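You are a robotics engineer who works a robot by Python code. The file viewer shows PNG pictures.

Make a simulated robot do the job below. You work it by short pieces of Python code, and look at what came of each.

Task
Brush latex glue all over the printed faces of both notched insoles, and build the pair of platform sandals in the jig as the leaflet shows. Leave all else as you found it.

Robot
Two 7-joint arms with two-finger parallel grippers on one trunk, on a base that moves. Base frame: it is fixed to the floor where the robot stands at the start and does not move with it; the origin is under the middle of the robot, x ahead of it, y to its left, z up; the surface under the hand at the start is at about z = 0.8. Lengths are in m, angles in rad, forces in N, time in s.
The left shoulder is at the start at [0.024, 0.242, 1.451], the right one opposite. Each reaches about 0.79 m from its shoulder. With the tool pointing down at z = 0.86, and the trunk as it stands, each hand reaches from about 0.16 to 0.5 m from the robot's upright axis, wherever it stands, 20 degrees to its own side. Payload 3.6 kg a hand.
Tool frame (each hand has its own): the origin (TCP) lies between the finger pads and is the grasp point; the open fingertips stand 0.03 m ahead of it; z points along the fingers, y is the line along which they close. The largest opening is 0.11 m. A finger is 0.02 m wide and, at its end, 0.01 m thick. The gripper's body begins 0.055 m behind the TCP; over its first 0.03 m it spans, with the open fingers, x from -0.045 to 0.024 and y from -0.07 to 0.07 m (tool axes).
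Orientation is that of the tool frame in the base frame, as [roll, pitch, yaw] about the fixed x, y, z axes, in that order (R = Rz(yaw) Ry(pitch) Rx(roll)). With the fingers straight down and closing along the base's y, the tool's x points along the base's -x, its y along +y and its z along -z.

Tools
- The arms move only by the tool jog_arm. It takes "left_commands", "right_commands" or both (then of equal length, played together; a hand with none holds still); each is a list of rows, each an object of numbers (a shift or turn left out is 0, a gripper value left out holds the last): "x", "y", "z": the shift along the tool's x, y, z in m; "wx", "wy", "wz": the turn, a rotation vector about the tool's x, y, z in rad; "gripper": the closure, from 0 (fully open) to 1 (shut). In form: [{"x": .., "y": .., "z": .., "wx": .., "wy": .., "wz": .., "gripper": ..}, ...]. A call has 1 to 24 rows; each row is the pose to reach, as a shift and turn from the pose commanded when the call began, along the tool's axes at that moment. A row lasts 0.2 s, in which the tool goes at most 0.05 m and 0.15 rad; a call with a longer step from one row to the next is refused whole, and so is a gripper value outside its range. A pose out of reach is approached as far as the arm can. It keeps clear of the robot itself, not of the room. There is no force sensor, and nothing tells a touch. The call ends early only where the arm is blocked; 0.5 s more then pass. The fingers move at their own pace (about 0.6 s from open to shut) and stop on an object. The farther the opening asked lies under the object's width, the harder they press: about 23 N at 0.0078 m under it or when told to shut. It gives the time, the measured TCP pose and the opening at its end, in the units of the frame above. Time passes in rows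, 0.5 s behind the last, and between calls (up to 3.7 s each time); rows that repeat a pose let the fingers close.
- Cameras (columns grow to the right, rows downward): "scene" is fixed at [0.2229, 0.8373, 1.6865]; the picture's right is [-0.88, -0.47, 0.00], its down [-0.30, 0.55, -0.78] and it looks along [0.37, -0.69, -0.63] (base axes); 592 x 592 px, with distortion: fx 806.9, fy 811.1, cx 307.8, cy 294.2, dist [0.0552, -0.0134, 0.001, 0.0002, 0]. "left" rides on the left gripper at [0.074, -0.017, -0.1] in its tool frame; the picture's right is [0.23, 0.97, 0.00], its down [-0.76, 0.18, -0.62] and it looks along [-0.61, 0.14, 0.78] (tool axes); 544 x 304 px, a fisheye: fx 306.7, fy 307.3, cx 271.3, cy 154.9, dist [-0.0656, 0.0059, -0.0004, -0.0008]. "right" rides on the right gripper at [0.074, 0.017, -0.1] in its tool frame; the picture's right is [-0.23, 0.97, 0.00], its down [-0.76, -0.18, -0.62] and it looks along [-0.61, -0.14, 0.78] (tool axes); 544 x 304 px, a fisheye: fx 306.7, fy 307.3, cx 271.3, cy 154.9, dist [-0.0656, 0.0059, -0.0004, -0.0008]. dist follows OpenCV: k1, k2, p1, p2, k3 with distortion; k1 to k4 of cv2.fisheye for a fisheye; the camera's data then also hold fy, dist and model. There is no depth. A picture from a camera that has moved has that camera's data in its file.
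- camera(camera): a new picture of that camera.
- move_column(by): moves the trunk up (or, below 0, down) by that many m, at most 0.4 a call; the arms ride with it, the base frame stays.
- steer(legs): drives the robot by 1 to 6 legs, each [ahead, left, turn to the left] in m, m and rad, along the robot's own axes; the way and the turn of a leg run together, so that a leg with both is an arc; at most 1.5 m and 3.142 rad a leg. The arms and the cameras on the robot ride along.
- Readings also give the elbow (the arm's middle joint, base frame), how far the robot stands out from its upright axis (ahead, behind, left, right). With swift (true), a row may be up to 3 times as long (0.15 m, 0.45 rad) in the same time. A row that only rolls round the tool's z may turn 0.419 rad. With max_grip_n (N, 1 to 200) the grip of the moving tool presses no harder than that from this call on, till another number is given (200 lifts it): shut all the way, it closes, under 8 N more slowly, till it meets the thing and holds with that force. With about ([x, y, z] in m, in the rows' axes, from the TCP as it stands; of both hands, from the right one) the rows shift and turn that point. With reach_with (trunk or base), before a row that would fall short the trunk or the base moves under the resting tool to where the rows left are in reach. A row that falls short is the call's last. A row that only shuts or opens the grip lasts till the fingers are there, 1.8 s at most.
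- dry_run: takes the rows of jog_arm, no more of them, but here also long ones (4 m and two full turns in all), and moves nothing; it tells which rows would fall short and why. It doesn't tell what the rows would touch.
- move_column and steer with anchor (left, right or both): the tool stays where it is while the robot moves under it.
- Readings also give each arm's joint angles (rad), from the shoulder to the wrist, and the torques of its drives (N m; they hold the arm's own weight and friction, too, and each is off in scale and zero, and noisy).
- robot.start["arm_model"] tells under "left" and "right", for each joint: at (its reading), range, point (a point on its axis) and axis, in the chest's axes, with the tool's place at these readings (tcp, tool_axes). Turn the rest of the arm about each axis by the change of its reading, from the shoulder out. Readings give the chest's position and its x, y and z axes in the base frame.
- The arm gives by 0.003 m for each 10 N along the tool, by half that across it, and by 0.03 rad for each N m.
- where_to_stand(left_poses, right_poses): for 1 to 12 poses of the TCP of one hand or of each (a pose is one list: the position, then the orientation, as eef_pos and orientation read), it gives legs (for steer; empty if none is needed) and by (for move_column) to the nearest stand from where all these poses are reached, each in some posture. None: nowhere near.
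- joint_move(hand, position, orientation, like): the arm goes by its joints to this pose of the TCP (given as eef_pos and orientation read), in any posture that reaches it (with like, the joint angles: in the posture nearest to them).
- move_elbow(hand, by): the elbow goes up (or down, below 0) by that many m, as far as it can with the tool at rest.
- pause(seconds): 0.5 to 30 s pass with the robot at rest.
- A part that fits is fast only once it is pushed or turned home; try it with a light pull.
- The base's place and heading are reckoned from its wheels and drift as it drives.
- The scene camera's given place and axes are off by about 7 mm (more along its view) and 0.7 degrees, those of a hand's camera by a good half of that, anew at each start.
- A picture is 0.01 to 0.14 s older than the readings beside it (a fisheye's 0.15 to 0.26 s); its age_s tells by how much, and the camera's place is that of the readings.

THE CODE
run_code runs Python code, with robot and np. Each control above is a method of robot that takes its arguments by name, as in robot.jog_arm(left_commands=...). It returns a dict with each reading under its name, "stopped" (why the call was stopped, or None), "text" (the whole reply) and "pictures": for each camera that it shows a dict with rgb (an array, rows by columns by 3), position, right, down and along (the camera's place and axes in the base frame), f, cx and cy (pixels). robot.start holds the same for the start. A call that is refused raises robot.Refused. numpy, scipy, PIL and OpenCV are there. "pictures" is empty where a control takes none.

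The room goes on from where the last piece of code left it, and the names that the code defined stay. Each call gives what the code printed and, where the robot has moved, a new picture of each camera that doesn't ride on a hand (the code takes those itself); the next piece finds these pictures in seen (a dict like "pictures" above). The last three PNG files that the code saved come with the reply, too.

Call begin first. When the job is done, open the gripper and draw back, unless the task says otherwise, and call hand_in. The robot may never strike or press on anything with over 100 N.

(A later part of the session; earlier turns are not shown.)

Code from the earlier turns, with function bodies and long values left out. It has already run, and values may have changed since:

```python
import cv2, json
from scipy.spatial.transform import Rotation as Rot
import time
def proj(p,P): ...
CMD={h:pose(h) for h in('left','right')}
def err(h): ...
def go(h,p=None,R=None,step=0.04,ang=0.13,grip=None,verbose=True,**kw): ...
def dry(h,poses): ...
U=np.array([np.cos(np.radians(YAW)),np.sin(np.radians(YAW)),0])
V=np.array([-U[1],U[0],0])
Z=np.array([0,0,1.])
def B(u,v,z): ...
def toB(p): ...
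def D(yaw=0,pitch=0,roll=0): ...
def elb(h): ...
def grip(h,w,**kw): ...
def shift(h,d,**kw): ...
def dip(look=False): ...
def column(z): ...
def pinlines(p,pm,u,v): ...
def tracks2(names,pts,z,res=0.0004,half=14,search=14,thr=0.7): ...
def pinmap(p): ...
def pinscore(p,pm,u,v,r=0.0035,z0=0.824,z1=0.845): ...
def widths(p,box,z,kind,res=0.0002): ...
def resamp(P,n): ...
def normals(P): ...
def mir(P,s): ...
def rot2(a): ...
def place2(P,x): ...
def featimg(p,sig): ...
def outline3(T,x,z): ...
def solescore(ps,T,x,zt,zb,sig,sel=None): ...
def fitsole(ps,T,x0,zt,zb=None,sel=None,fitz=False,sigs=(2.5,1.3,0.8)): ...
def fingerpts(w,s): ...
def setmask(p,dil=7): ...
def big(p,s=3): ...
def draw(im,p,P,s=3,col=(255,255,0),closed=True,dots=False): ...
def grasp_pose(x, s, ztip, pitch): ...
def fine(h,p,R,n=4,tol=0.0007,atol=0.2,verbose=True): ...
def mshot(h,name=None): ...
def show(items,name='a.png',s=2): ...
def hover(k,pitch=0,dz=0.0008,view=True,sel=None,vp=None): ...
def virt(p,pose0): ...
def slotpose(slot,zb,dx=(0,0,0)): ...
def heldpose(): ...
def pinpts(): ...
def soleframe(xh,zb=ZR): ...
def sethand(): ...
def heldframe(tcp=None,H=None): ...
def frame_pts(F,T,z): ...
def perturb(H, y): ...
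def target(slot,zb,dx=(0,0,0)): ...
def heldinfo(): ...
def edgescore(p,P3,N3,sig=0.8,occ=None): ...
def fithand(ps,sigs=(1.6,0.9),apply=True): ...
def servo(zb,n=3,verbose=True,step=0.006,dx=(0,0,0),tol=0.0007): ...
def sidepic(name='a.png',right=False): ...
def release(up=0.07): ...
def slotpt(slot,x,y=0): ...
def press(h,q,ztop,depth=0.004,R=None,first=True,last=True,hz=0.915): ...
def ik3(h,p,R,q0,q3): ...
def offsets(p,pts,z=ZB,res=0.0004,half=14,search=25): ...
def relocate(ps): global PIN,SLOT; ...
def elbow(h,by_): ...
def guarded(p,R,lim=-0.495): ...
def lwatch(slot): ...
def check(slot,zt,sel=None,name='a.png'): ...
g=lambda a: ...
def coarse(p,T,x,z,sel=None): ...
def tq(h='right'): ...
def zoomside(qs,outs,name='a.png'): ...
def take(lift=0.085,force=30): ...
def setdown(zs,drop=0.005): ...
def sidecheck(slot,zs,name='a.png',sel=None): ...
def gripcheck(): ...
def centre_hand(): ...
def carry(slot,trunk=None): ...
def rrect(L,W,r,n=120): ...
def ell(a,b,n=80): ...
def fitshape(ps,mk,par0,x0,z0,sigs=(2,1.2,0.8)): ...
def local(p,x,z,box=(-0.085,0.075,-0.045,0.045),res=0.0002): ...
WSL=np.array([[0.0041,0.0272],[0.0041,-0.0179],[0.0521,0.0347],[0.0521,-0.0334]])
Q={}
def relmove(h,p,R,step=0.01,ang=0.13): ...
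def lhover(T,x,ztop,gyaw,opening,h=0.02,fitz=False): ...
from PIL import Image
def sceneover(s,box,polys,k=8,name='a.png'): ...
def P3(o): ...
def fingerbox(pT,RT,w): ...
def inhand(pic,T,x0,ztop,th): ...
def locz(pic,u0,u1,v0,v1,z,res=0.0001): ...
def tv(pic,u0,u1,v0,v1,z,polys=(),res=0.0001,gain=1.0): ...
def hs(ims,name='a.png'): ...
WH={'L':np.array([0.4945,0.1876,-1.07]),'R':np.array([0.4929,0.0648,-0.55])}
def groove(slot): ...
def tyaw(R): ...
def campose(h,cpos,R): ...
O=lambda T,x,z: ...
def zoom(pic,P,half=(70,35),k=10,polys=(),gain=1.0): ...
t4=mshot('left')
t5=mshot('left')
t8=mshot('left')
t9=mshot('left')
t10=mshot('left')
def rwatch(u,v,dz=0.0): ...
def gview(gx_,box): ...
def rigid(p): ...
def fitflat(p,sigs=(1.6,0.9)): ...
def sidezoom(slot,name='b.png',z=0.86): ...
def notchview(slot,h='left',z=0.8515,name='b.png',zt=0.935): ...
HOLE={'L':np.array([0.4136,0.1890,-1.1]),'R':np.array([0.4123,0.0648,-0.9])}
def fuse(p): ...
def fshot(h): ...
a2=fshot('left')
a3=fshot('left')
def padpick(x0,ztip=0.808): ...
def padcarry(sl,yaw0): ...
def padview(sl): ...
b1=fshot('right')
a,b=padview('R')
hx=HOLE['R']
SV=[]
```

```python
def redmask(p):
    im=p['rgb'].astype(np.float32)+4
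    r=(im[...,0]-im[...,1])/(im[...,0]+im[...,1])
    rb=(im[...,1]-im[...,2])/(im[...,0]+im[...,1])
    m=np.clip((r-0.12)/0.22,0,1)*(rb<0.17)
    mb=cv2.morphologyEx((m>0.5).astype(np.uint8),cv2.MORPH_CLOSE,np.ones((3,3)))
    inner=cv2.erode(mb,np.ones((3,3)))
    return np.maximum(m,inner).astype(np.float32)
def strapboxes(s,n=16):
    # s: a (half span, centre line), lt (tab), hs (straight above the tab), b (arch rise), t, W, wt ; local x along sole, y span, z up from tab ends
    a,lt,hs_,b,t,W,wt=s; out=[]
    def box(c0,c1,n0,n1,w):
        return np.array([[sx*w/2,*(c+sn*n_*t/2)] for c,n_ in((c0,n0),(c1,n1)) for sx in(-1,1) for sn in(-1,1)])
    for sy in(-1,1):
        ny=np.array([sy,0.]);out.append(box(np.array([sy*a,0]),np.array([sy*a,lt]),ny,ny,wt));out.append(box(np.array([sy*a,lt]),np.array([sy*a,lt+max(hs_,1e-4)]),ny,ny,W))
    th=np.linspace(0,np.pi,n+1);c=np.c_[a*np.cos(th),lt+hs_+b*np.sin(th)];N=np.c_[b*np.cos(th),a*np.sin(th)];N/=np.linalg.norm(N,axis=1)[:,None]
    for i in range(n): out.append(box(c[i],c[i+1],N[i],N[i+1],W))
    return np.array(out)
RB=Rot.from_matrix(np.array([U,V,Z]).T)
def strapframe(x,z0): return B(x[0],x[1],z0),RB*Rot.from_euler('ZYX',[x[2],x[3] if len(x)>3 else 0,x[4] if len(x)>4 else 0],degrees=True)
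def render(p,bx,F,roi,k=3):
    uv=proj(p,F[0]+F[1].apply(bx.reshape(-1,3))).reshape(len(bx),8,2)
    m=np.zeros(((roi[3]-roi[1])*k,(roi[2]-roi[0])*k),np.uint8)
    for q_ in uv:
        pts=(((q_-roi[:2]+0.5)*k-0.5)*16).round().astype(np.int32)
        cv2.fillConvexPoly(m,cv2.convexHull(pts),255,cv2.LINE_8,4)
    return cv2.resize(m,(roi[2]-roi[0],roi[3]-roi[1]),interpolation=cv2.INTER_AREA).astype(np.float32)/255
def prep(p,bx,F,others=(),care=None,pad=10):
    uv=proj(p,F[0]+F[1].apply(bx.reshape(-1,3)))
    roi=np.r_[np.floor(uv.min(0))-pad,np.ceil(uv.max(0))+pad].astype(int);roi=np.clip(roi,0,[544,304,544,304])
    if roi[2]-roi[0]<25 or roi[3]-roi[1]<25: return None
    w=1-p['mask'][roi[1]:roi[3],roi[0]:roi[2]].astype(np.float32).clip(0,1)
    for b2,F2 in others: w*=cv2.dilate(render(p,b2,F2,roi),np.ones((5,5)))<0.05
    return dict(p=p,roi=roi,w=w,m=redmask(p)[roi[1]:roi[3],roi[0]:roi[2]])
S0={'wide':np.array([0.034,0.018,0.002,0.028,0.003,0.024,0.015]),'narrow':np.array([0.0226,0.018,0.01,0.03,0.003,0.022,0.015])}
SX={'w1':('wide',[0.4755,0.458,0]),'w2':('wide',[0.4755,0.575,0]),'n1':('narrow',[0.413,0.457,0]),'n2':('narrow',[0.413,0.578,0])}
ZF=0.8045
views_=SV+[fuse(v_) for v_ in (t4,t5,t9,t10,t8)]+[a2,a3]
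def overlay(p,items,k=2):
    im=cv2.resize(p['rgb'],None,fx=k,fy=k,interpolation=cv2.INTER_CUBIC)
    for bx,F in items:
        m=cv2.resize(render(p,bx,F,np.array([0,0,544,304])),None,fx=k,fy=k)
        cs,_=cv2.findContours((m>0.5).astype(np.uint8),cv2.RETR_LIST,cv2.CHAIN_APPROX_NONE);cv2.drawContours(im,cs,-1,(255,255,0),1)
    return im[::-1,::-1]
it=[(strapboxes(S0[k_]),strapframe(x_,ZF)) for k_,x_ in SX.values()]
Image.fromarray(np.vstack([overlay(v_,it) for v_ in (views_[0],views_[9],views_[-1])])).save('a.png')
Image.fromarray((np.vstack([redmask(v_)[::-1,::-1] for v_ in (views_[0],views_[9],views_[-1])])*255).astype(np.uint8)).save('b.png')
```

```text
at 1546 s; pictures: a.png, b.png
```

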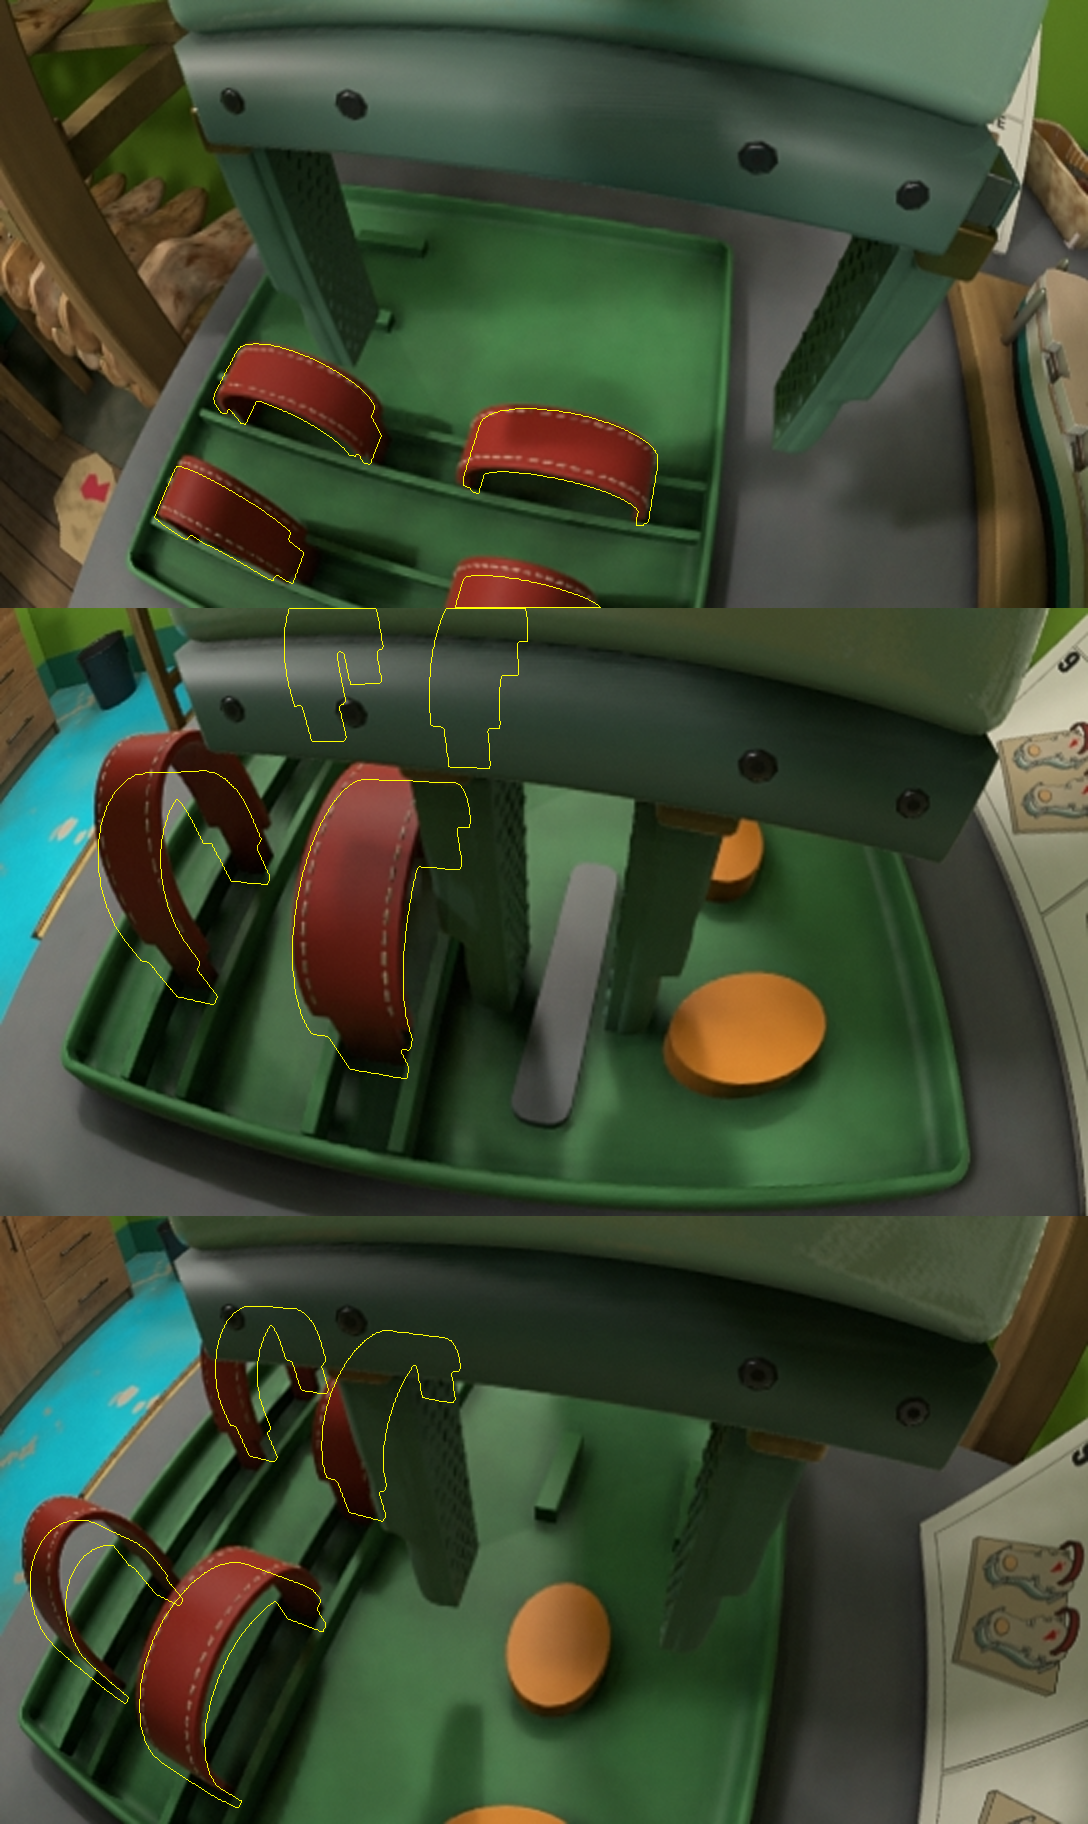

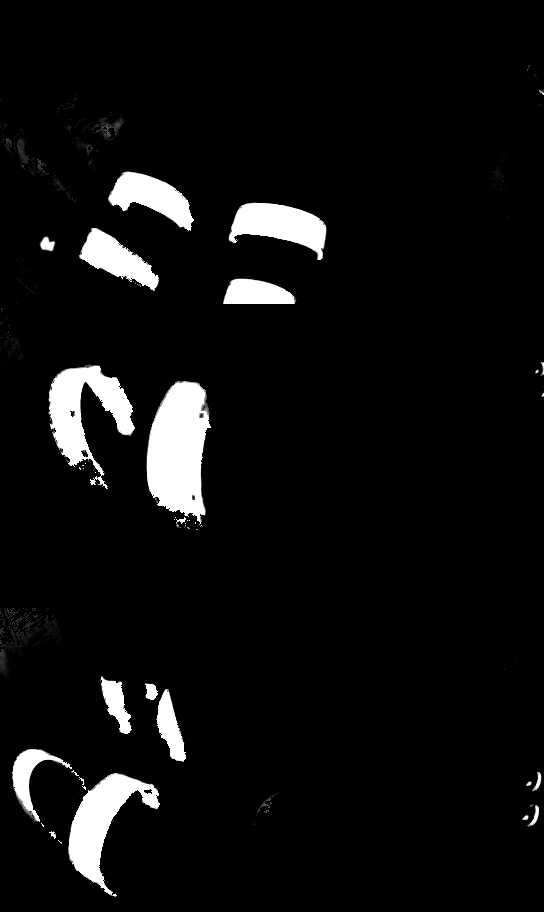

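```python
def redmask(p,lo=0.05,hi=0.3):
    im=cv2.GaussianBlur(p['rgb'].astype(np.float32),(0,0),0.5)+5
    r=(im[...,0]-im[...,1])/(im[...,0]+im[...,1])
    rb=(im[...,1]-im[...,2])/(im[...,0]+im[...,1])
    m=np.clip((r-lo)/(hi-lo),0,1)*(cv2.dilate(((rb>0.24)&(im[...,0]>70)).astype(np.uint8),np.ones((3,3)))==0)
    mb=cv2.morphologyEx((m>0.5).astype(np.uint8),cv2.MORPH_CLOSE,np.ones((3,3)))
    return np.maximum(m,cv2.erode(mb,np.ones((3,3)))).astype(np.float32)
SX['n1'][1][1]=0.463; SX['w1'][1][1]=0.461
def mkdata(k):
    bx=strapboxes(S0[SX[k][0]]);F=strapframe(SX[k][1],ZF)
    oth=[(strapboxes(S0[SX[j][0]]),strapframe(SX[j][1],ZF)) for j in SX if j!=k]
    L_=[]
    for v_ in views_:
        d_=prep(v_,bx,F,oth)
        if d_ is not None and (d_['m']*d_['w']).sum()>500: L_.append(d_)
    return L_
def resid(L_,s,x,blur=1.0):
    bx=strapboxes(s,12);F=strapframe(x,ZF)
    return np.concatenate([(cv2.GaussianBlur((render(d_['p'],bx,F,d_['roi'])-d_['m'])*d_['w'],(0,0),blur)).ravel()[::2] for d_ in L_])
def lsq(f,y0,h,it=8,lam=1e-3,prior=None):
    y=np.array(y0,float);h=np.array(h,float)
    for i in range(it):
        r0=f(y);Jm=np.array([(f(y+np.eye(len(y))[j]*h[j])-f(y-np.eye(len(y))[j]*h[j]))/2 for j in range(len(y))]).T
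        A=Jm.T@Jm;g=Jm.T@r0
        if prior is not None: A=A+np.diag(prior);g=g+np.array(prior)*(y-y0)/h
        d_=-np.linalg.solve(A+lam*np.diag(np.diag(A))+1e-6*np.eye(len(y)),g);y=y+np.clip(d_,-6,6)*h
    return y,float((f(y)**2).sum())
t0=time.time()
for rnd in range(2):
  for typ,ks in (('wide',('w1','w2')),('narrow',('n1','n2'))):
    Ls=[mkdata(k) for k in ks]
    f=lambda y:np.concatenate([resid(L_,y[:7],y[7+3*i:10+3*i],2.0 if rnd==0 else 1.0) for i,L_ in enumerate(Ls)])
    y,c_=lsq(f,np.r_[S0[typ],SX[ks[0]][1],SX[ks[1]][1]],[5e-4]*7+[5e-4,5e-4,1]*2,it=5,prior=[0,.3,.3,0,.5,0,.3]+[0]*6)
    S0[typ]=y[:7]
    for i,k in enumerate(ks): SX[k]=(typ,list(y[7+3*i:10+3*i]))
    print(typ,[len(L_) for L_ in Ls],np.round(y[:7]*1000,1),np.round(y[7:],4),c_,time.time()-t0)
it=[(strapboxes(S0[k_]),strapframe(x_,ZF)) for k_,x_ in SX.values()]
Image.fromarray(np.vstack([overlay(v_,it) for v_ in (views_[0],views_[9],views_[-2])])).save('a.png')
```

```text
wide [11, 6] [33.9 20.5  4.6 25.9  2.1 23.7 13.5] [0.4752 0.4611 0.5735 0.4749 0.5709 0.4218] 235.1344757080078 4.188262939453125
narrow [10, 6] [22.3 20.2 10.1 39.1  1.1 23.5 13.2] [0.4153 0.4607 0.4466 0.4148 0.5705 0.9694] 293.92578125 7.775592565536499
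wide [11, 6] [33.9 20.5  5.3 25.1  2.  23.7 13.5] [0.4752 0.461  0.6175 0.4749 0.5708 0.3936] 410.1474609375 11.590250730514526
narrow [10, 6] [22.4 20.7  9.  39.7  1.2 23.3 13.2] [0.4154 0.4607 0.4417 0.4148 0.5705 0.9513] 561.438232421875 15.241066932678223
at 1546 s; pictures: a.png
```

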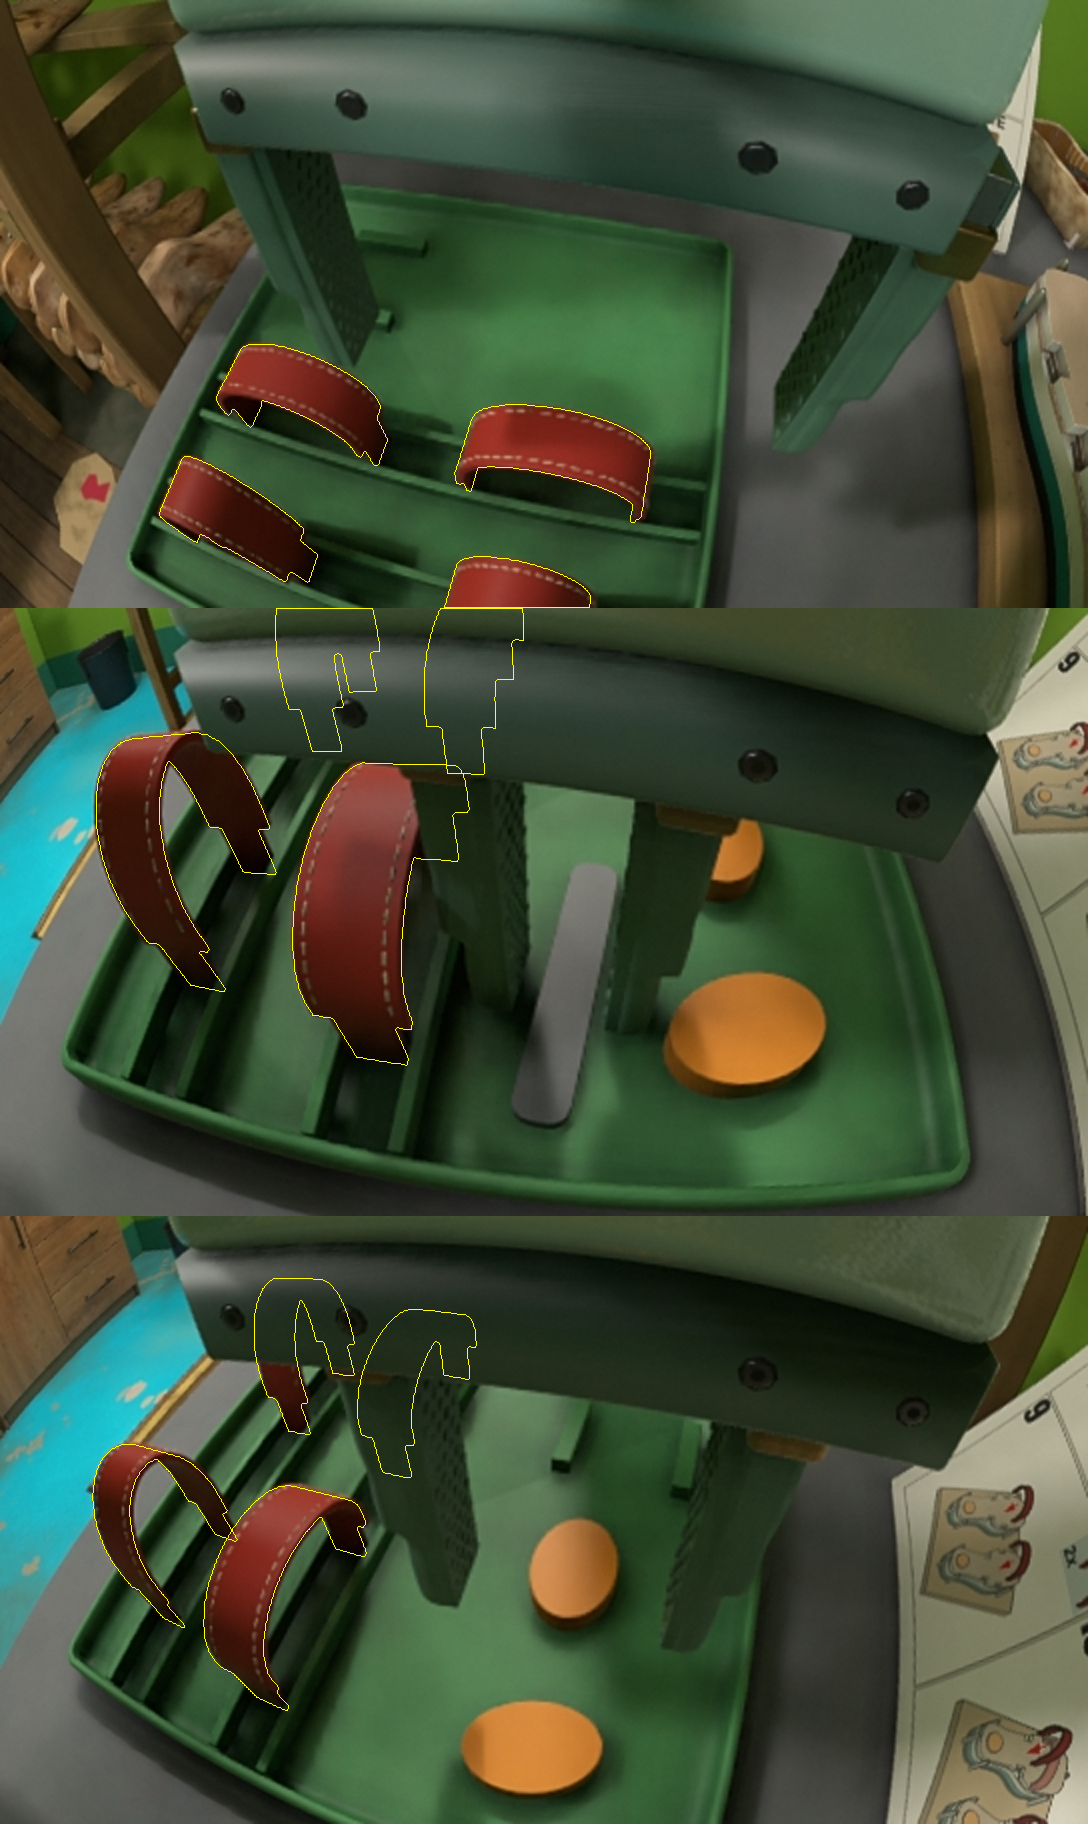

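```python
S0['wide']=np.array([0.0339,0.0205,0.005,0.0254,0.0022,0.024,0.0145]); S0['narrow']=np.array([0.0224,0.0205,0.009,0.0395,0.002,0.0236,0.0145])
def fitstrap(pics,typ,x0,z0=ZF,others=()):
    bx=strapboxes(S0[typ],12); L_=[d_ for d_ in (prep(p_,bx,strapframe(x0,z0),others) for p_ in pics) if d_ is not None]
    f=lambda y:np.concatenate([cv2.GaussianBlur((render(d_['p'],bx,strapframe(y,z0),d_['roi'])-d_['m'])*d_['w'],(0,0),1.2).ravel() for d_ in L_])
    return lsq(f,x0,[4e-4,4e-4,1],it=5)
def straphover(k):
    typ,x0=SX[k]; s=S0[typ]; op=2*s[0]+s[4]+0.011; Rg=D(0.5,0)
    oth=[(strapboxes(S0[SX[j][0]]),strapframe(SX[j][1],ZF)) for j in SX if j!=k]
    pm=toB(CMD['left'][0]); go('left',B(pm[0],pm[1],max(pm[2],0.95)),verbose=False)
    go('left',B(x0[0],x0[1],0.95),Rg,verbose=False); grip('left',op)
    go('left',B(x0[0],x0[1],0.878),Rg,step=0.02,verbose=False); fine('left',B(x0[0],x0[1],0.878),Rg,n=2,atol=0.4)
    a=fshot('left'); f,c=fitstrap([a],typ,x0,ZF,oth); print('fit',f,c,'before',x0)
    Image.fromarray(overlay(a,[(strapboxes(s),strapframe(f,ZF))],3)).save('a.png')
    Q.update(k=k,typ=typ,x=(np.array(x0)+f)/2,oth=oth)
straphover('w1'); print(elb('left'))
```

```text
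left width 0.0811 None
left fine [0.4747 0.462  0.8788] [-0.5  1.   0.8] [-0.02 -0.11  0.24] 2
fit [0.4751 0.4606 0.2018] 38.511558532714844 before [np.float64(0.47516989781142543), np.float64(0.46100702531302473), np.float64(0.6174741679106043)]
[0.1947 0.5413 1.0617]
at 1554 s; pictures: scene, a.png
```

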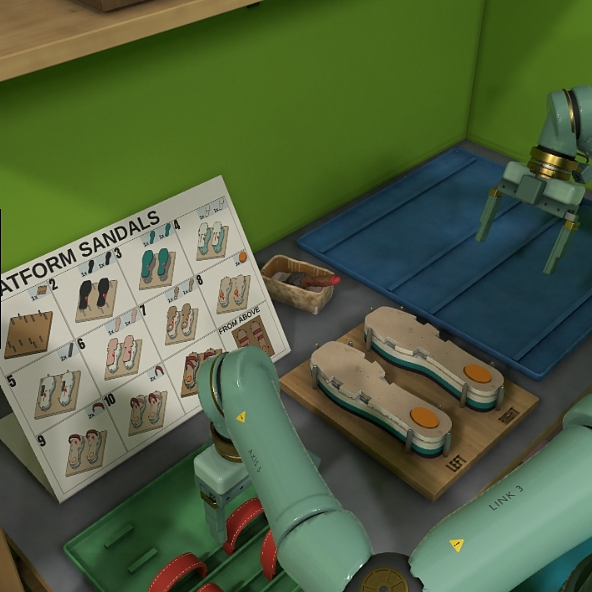

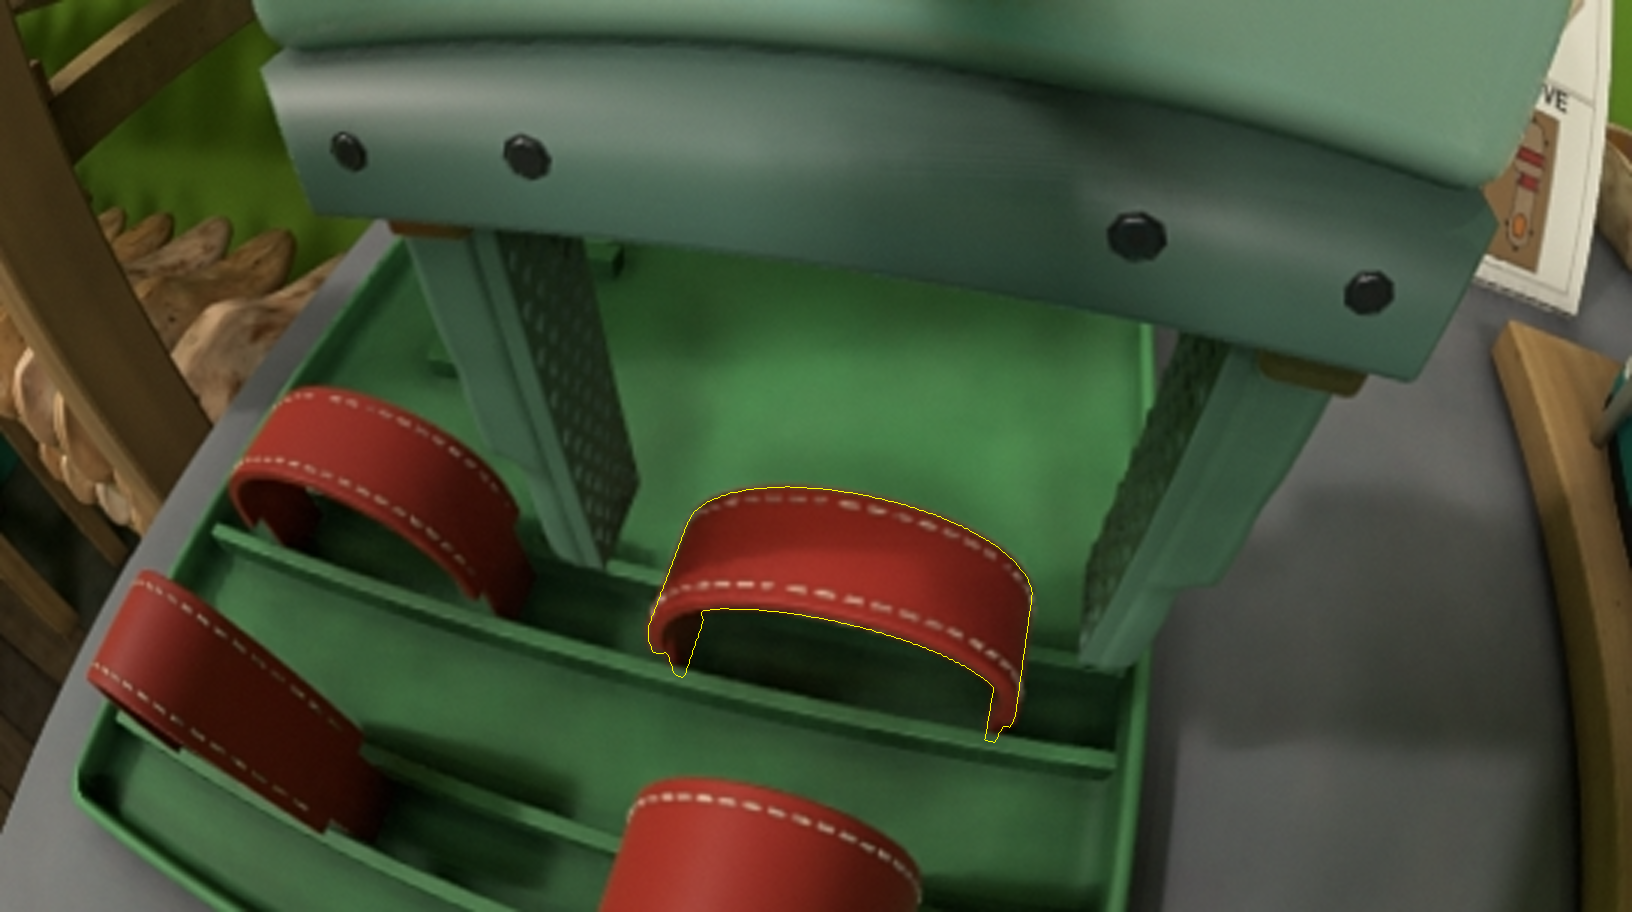

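```python
def straptake(ztip=0.8238,force=14):
    x=Q['x']; Rg=D(x[2],0); pg=B(x[0],x[1],ztip+0.03)
    relmove('left',pg+Z*0.004,Rg,step=0.008); relmove('left',pg,Rg,step=0.004); fine('left',pg,Rg,n=2,tol=0.0008,atol=0.3)
    w=grip('left',0.0,max_grip_n=force)
    g=rigid(mshot('left')); f,c=fitstrap([g],Q['typ'],x,ZF,Q['oth']); F=strapframe(f,ZF); pt,Rt=g['tcp']
    Q['H']=(Rt.inv().apply(F[0]-pt),Rt.inv()*F[1]); print('fit',f,c,'in hand',np.round(Q['H'][0]*1000,1),np.round((Rot.from_euler('y',180,degrees=True).inv()*Q['H'][1]).as_euler('ZYX',degrees=True),2))
    shift('left',Z*0.03,step=0.006,verbose=False)
    h_=rigid(mshot('left')); print('width',h_['width'])
    bx=strapboxes(S0[Q['typ']])
    Image.fromarray(np.vstack([overlay(g,[(bx,F)],2),overlay(h_,[(bx,(h_['tcp'][0]+h_['tcp'][1].apply(Q['H'][0]),h_['tcp'][1]*Q['H'][1]))],2)])).save('a.png')
    Q['g']=g; Q['w']=w
straptake()
```

```text
left fine [0.4761 0.4613 0.8548] [0.9 0.5 1. ] [-0.15 -0.17 -0.07] 2
left width 0.0701 None
fit [0.4761 0.4614 0.3019] 50.138179779052734 in hand [ 0.6 -0.1 51.2] [ 0.14 -0.17 -0.15]
width 0.0701
at 1560 s; pictures: scene, a.png
```

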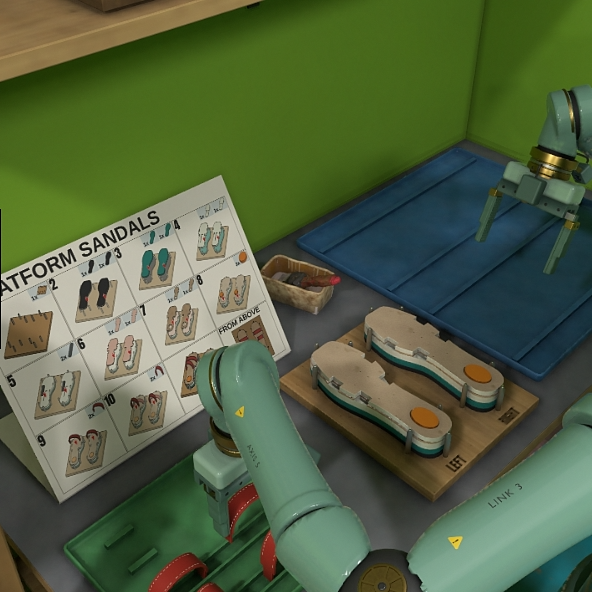

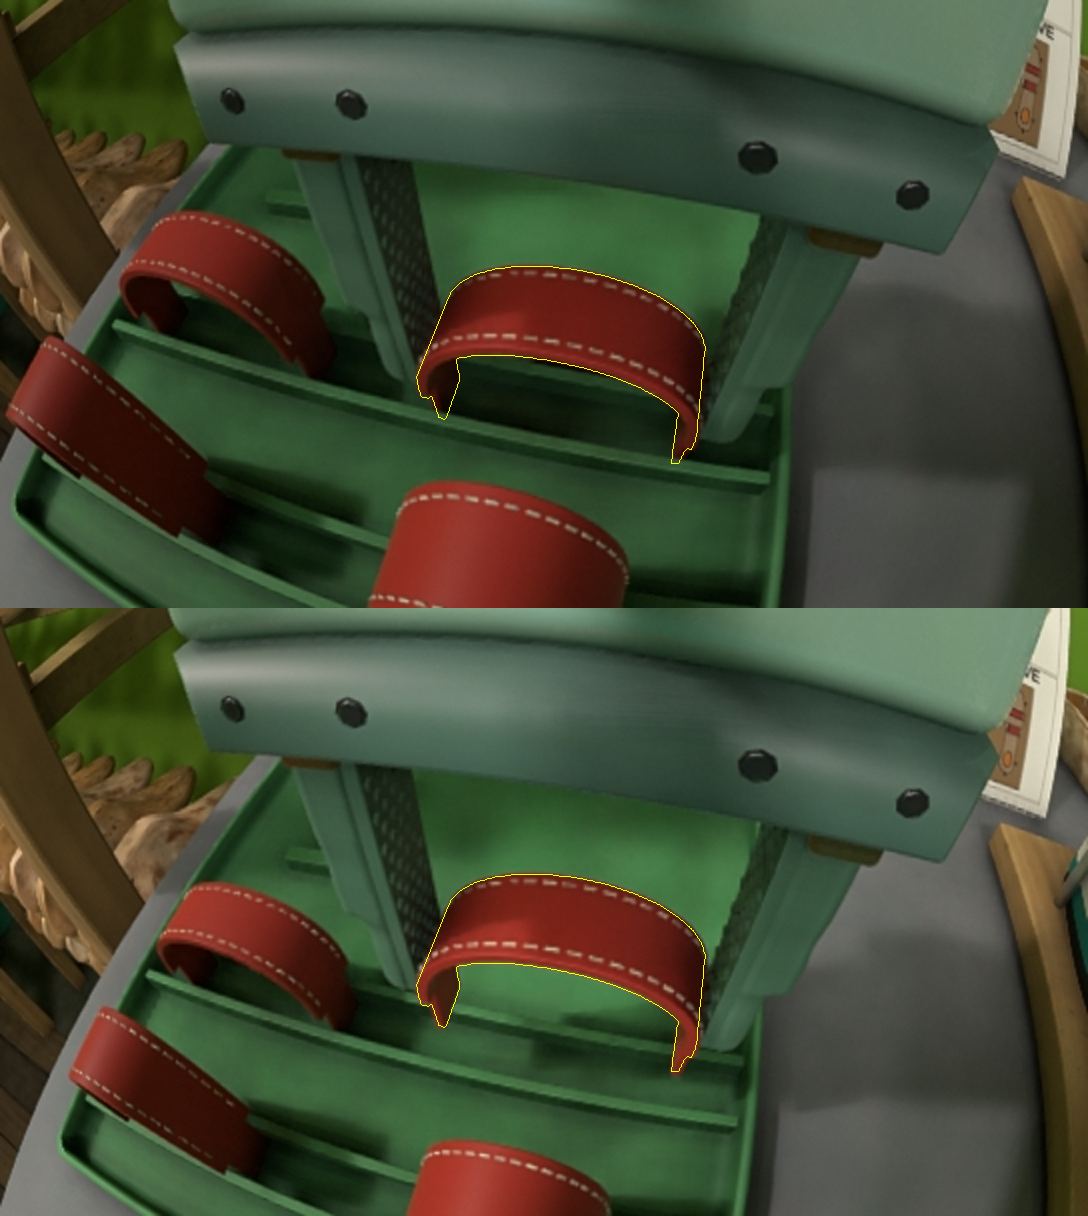

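```python
print(WSL)
def slotmid(sl,typ):
    s_=1 if sl=='L' else -1
    c=np.array([0.0521,0.00065*s_]) if typ=='wide' else np.array([0.0041,0.00465*s_])
    return np.r_[place2(c[None],WH[sl])[0],WH[sl][2]]
def strapF(tcp): return tcp[0]+tcp[1].apply(Q['H'][0]),tcp[1]*Q['H'][1]
def straptarget(x,zb):
    F=strapframe(x,zb);R=F[1]*Q['H'][1].inv();return F[0]-R.apply(Q['H'][0]),R
def strapcarry(sl,dz=0.012,x=None):
    Q['sl']=sl; x=slotmid(sl,Q['typ']) if x is None else np.array(x); Q['t']=x; print('target',x)
    pm=toB(CMD['left'][0]); go('left',B(pm[0],pm[1],0.985),step=0.02,verbose=False)
    go('left',B(x[0]-0.01,0.30,0.99),step=0.03,verbose=False)
    rwatch(x[0]+0.005,x[1]-0.015,dz=dz)
    p,R=straptarget(x,0.869)
    go('left',np.r_[p[:2],0.99],R,step=0.03,verbose=False); go('left',p+Z*0.012,R,step=0.02,verbose=False)
    relmove('left',p,R); fine('left',p,R,n=3,atol=0.2)
def rectpts(cx,cy,L,W): return np.r_[[[cx+t,cy+sy*W/2] for t in np.linspace(-L/2,L/2,18) for sy in(-1,1)],[[cx+sx*L/2,cy+t] for t in np.linspace(-W/2,W/2,4) for sx in(-1,1)]]
def strapview(gain=1.5,res=0.00006):
    a=fshot('left'); b=fshot('right'); x=Q['t']; s=S0[Q['typ']]; ar=rigid(a)
    F=strapF(ar['tcp']); e=(RB.inv()*F[1]).as_euler('ZYX',degrees=True); c=toB(F[0]); print('strap',np.round(c,4),np.round(e,2),'cam',toB(ar['position']),'cmd err',np.round(toB(err('left')[0])*1000,1),'w',a['width'])
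    ims=[]
    for sy in(1,-1):
        tab=place2(rectpts(0,sy*0.034 if Q['typ']=='wide' else sy*0.0225,0.015,0.003),(c[0],c[1],e[0])); vc=x[1]+sy*s[0]
        ims.append(tv(ar,x[0]-0.018,x[0]+0.03,vc-0.015,vc+0.015,0.851,[tab],res=res,gain=gain))
    hs(ims,'a.png')
    bx=strapboxes(s); E=F[0]+F[1].apply(np.r_[np.c_[rectpts(0,-s[0],0.015,0.003),np.zeros(44)]])
    Image.fromarray(zoom(b,B(x[0],x[1]-s[0],0.865),(45,35),12,[],1.2)).save('b.png')
    Q['a'],Q['b']=ar,b
strapcarry('L'); strapview()
show([(Q['a'],[]),(Q['b'],[])],'c.png')
```

```text
[[ 0.0041  0.0272]
 [ 0.0041 -0.0179]
 [ 0.0521  0.0347]
 [ 0.0521 -0.0334]]
target [ 0.5466  0.1873 -1.07  ]
left fine [0.5473 0.1875 0.9206] [-0.1  0.3  0.4] [0.06 0.17 0.05] 3
strap [0.5465 0.1872 0.8697] [-1.07 -0.29 -0.  ] cam [0.4659 0.1748 1.0263] cmd err [-0.1 -0.5  0.3] w 0.0701
at 1572 s; pictures: scene, a.png, b.png, c.png
```

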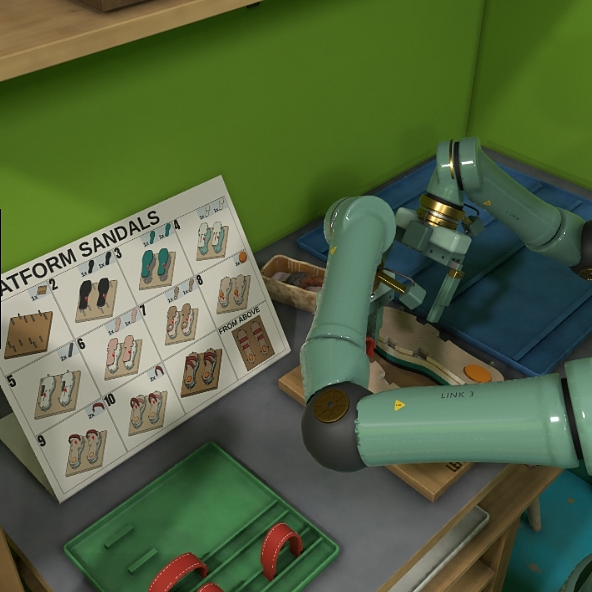

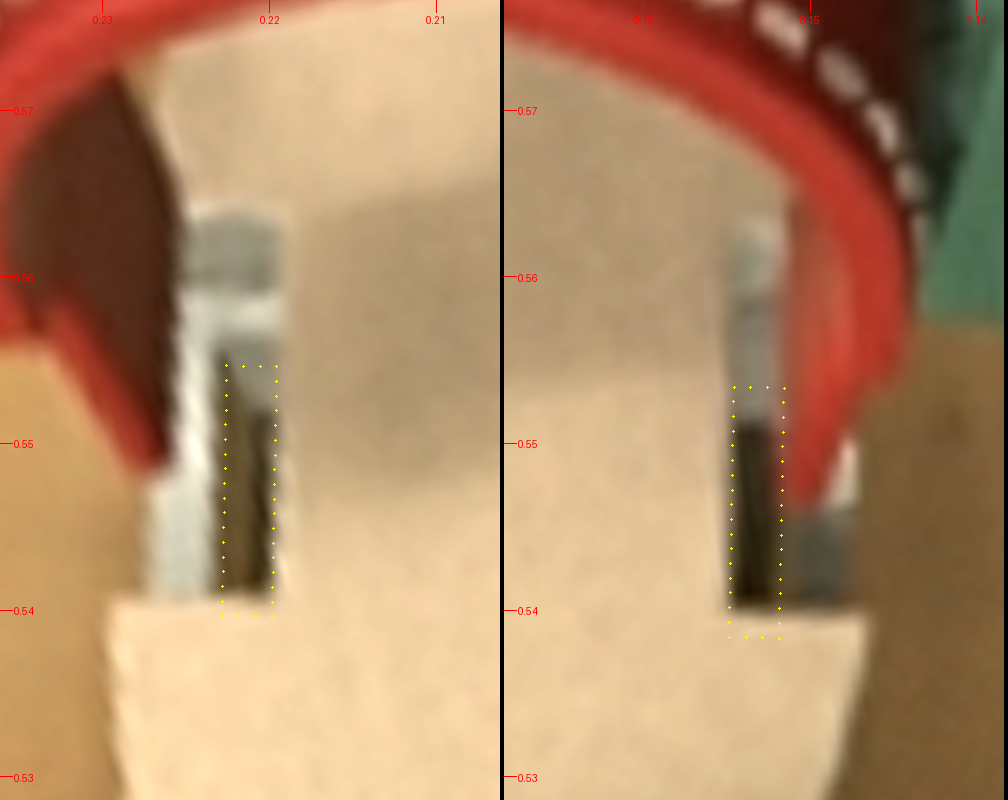

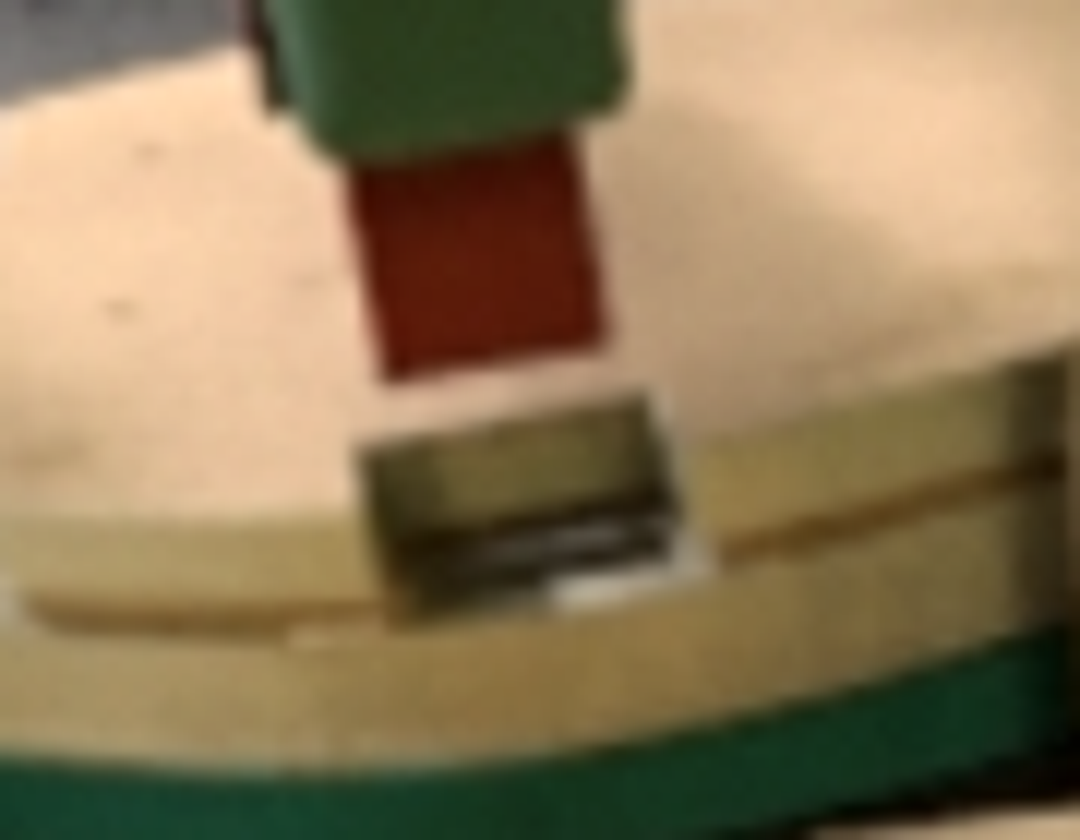

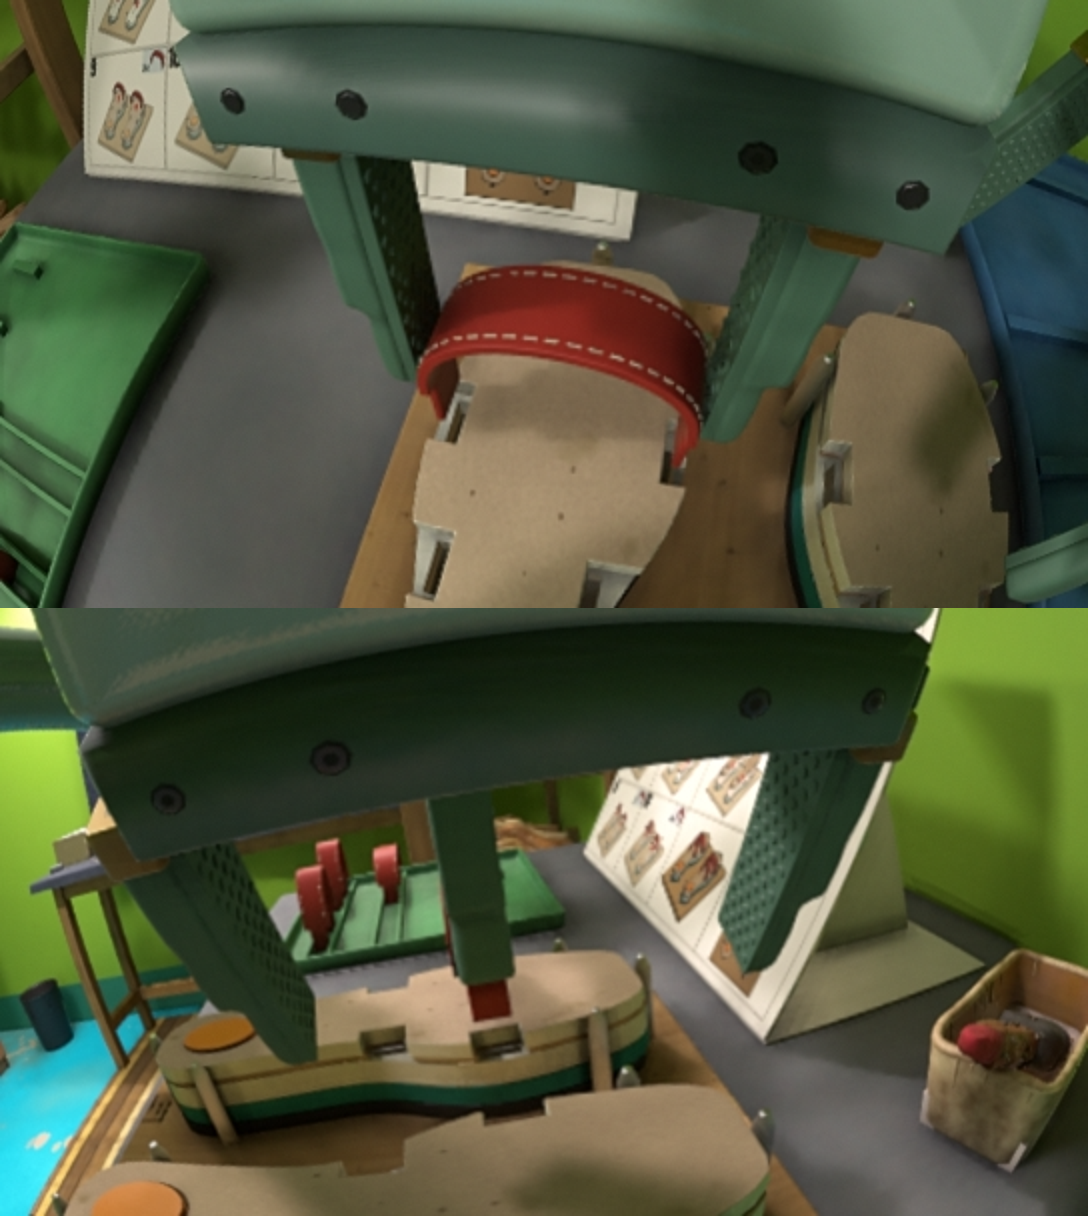

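```python
shift('left',U*0.0006+V*0.0002-Z*0.006,step=0.003)
shift('left',-Z*0.0095,step=0.003)
strapview()
```

```text
left at [0.5478 0.187  0.9139] err [-0.2 -0.8 -0.1] [ 0.01 -0.08  0.08] w 0.0701 t 1572.5
left at [0.5485 0.1877 0.9048] err [ 0.5 -0.   0.3] [ 0.01 -0.08  0.08] w 0.0701 t 1573.6
strap [0.5478 0.1876 0.8537] [-1.13 -0.17  0.06] cam [0.4675 0.1751 1.0104] cmd err [ 0.3 -0.3  0.5] w 0.0701
at 1575 s; pictures: scene, a.png, b.png
```

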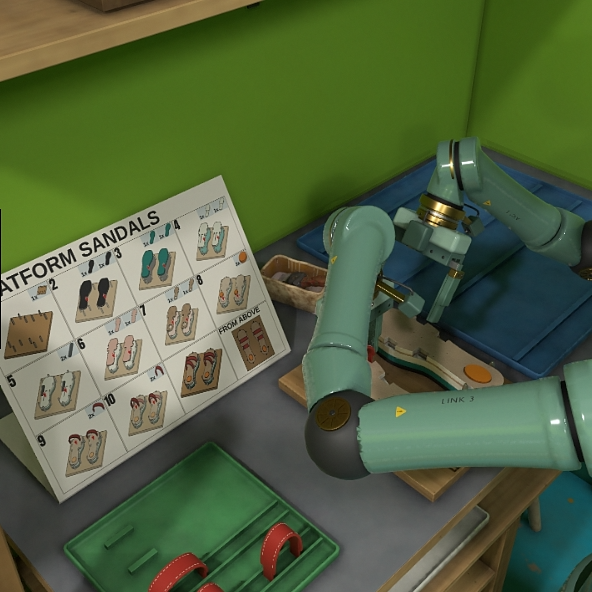

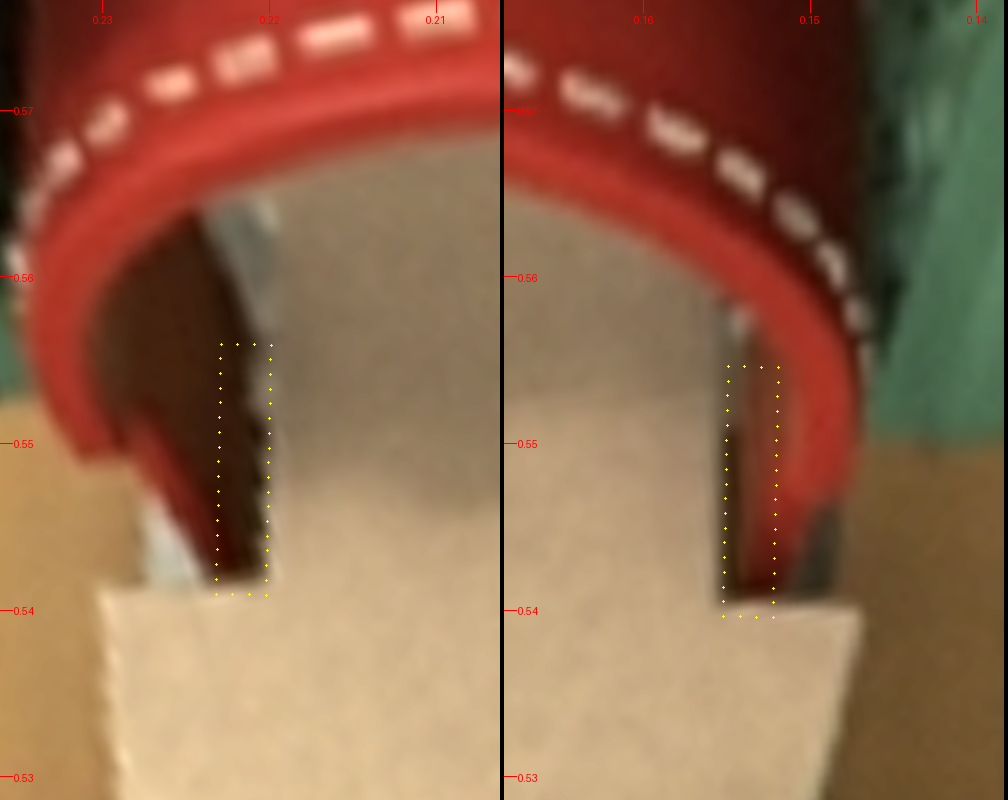

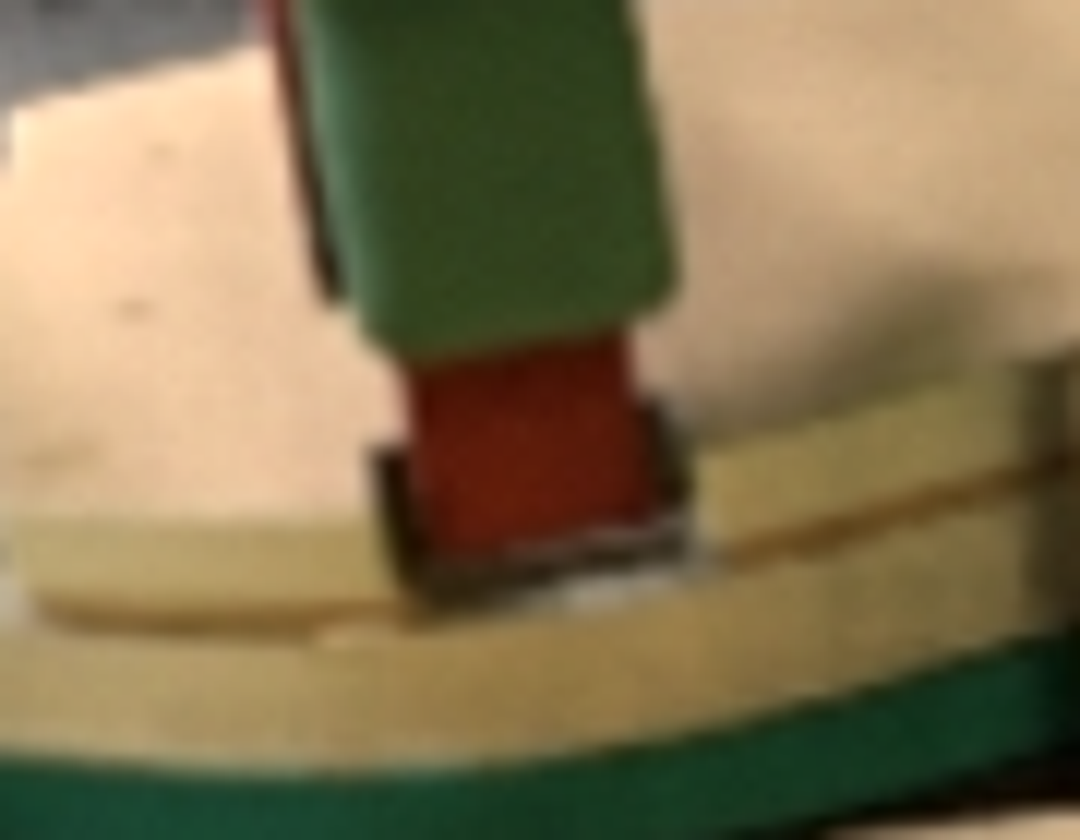

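```python
for i in range(3): shift('left',-Z*0.002,step=0.002)
strapview()
```

```text
left at [0.5473 0.1864 0.9034] err [-0.7 -1.3  0.9] [ 0.01 -0.08  0.08] w 0.0701 t 1575.0
left at [0.5477 0.1874 0.9015] err [-0.3 -0.4  1. ] [-0.1  -0.05  0.08] w 0.0701 t 1575.5
left at [0.5484 0.1882 0.8998] err [0.4 0.5 1.3] [-0.02 -0.19  0.08] w 0.0701 t 1576.0
strap [0.5478 0.1883 0.8481] [-1.13 -0.29  0.23] cam [0.4672 0.1754 1.0046] cmd err [-0.5 -1.7  0.5] w 0.0701
at 1577 s; pictures: scene, a.png, b.png
```

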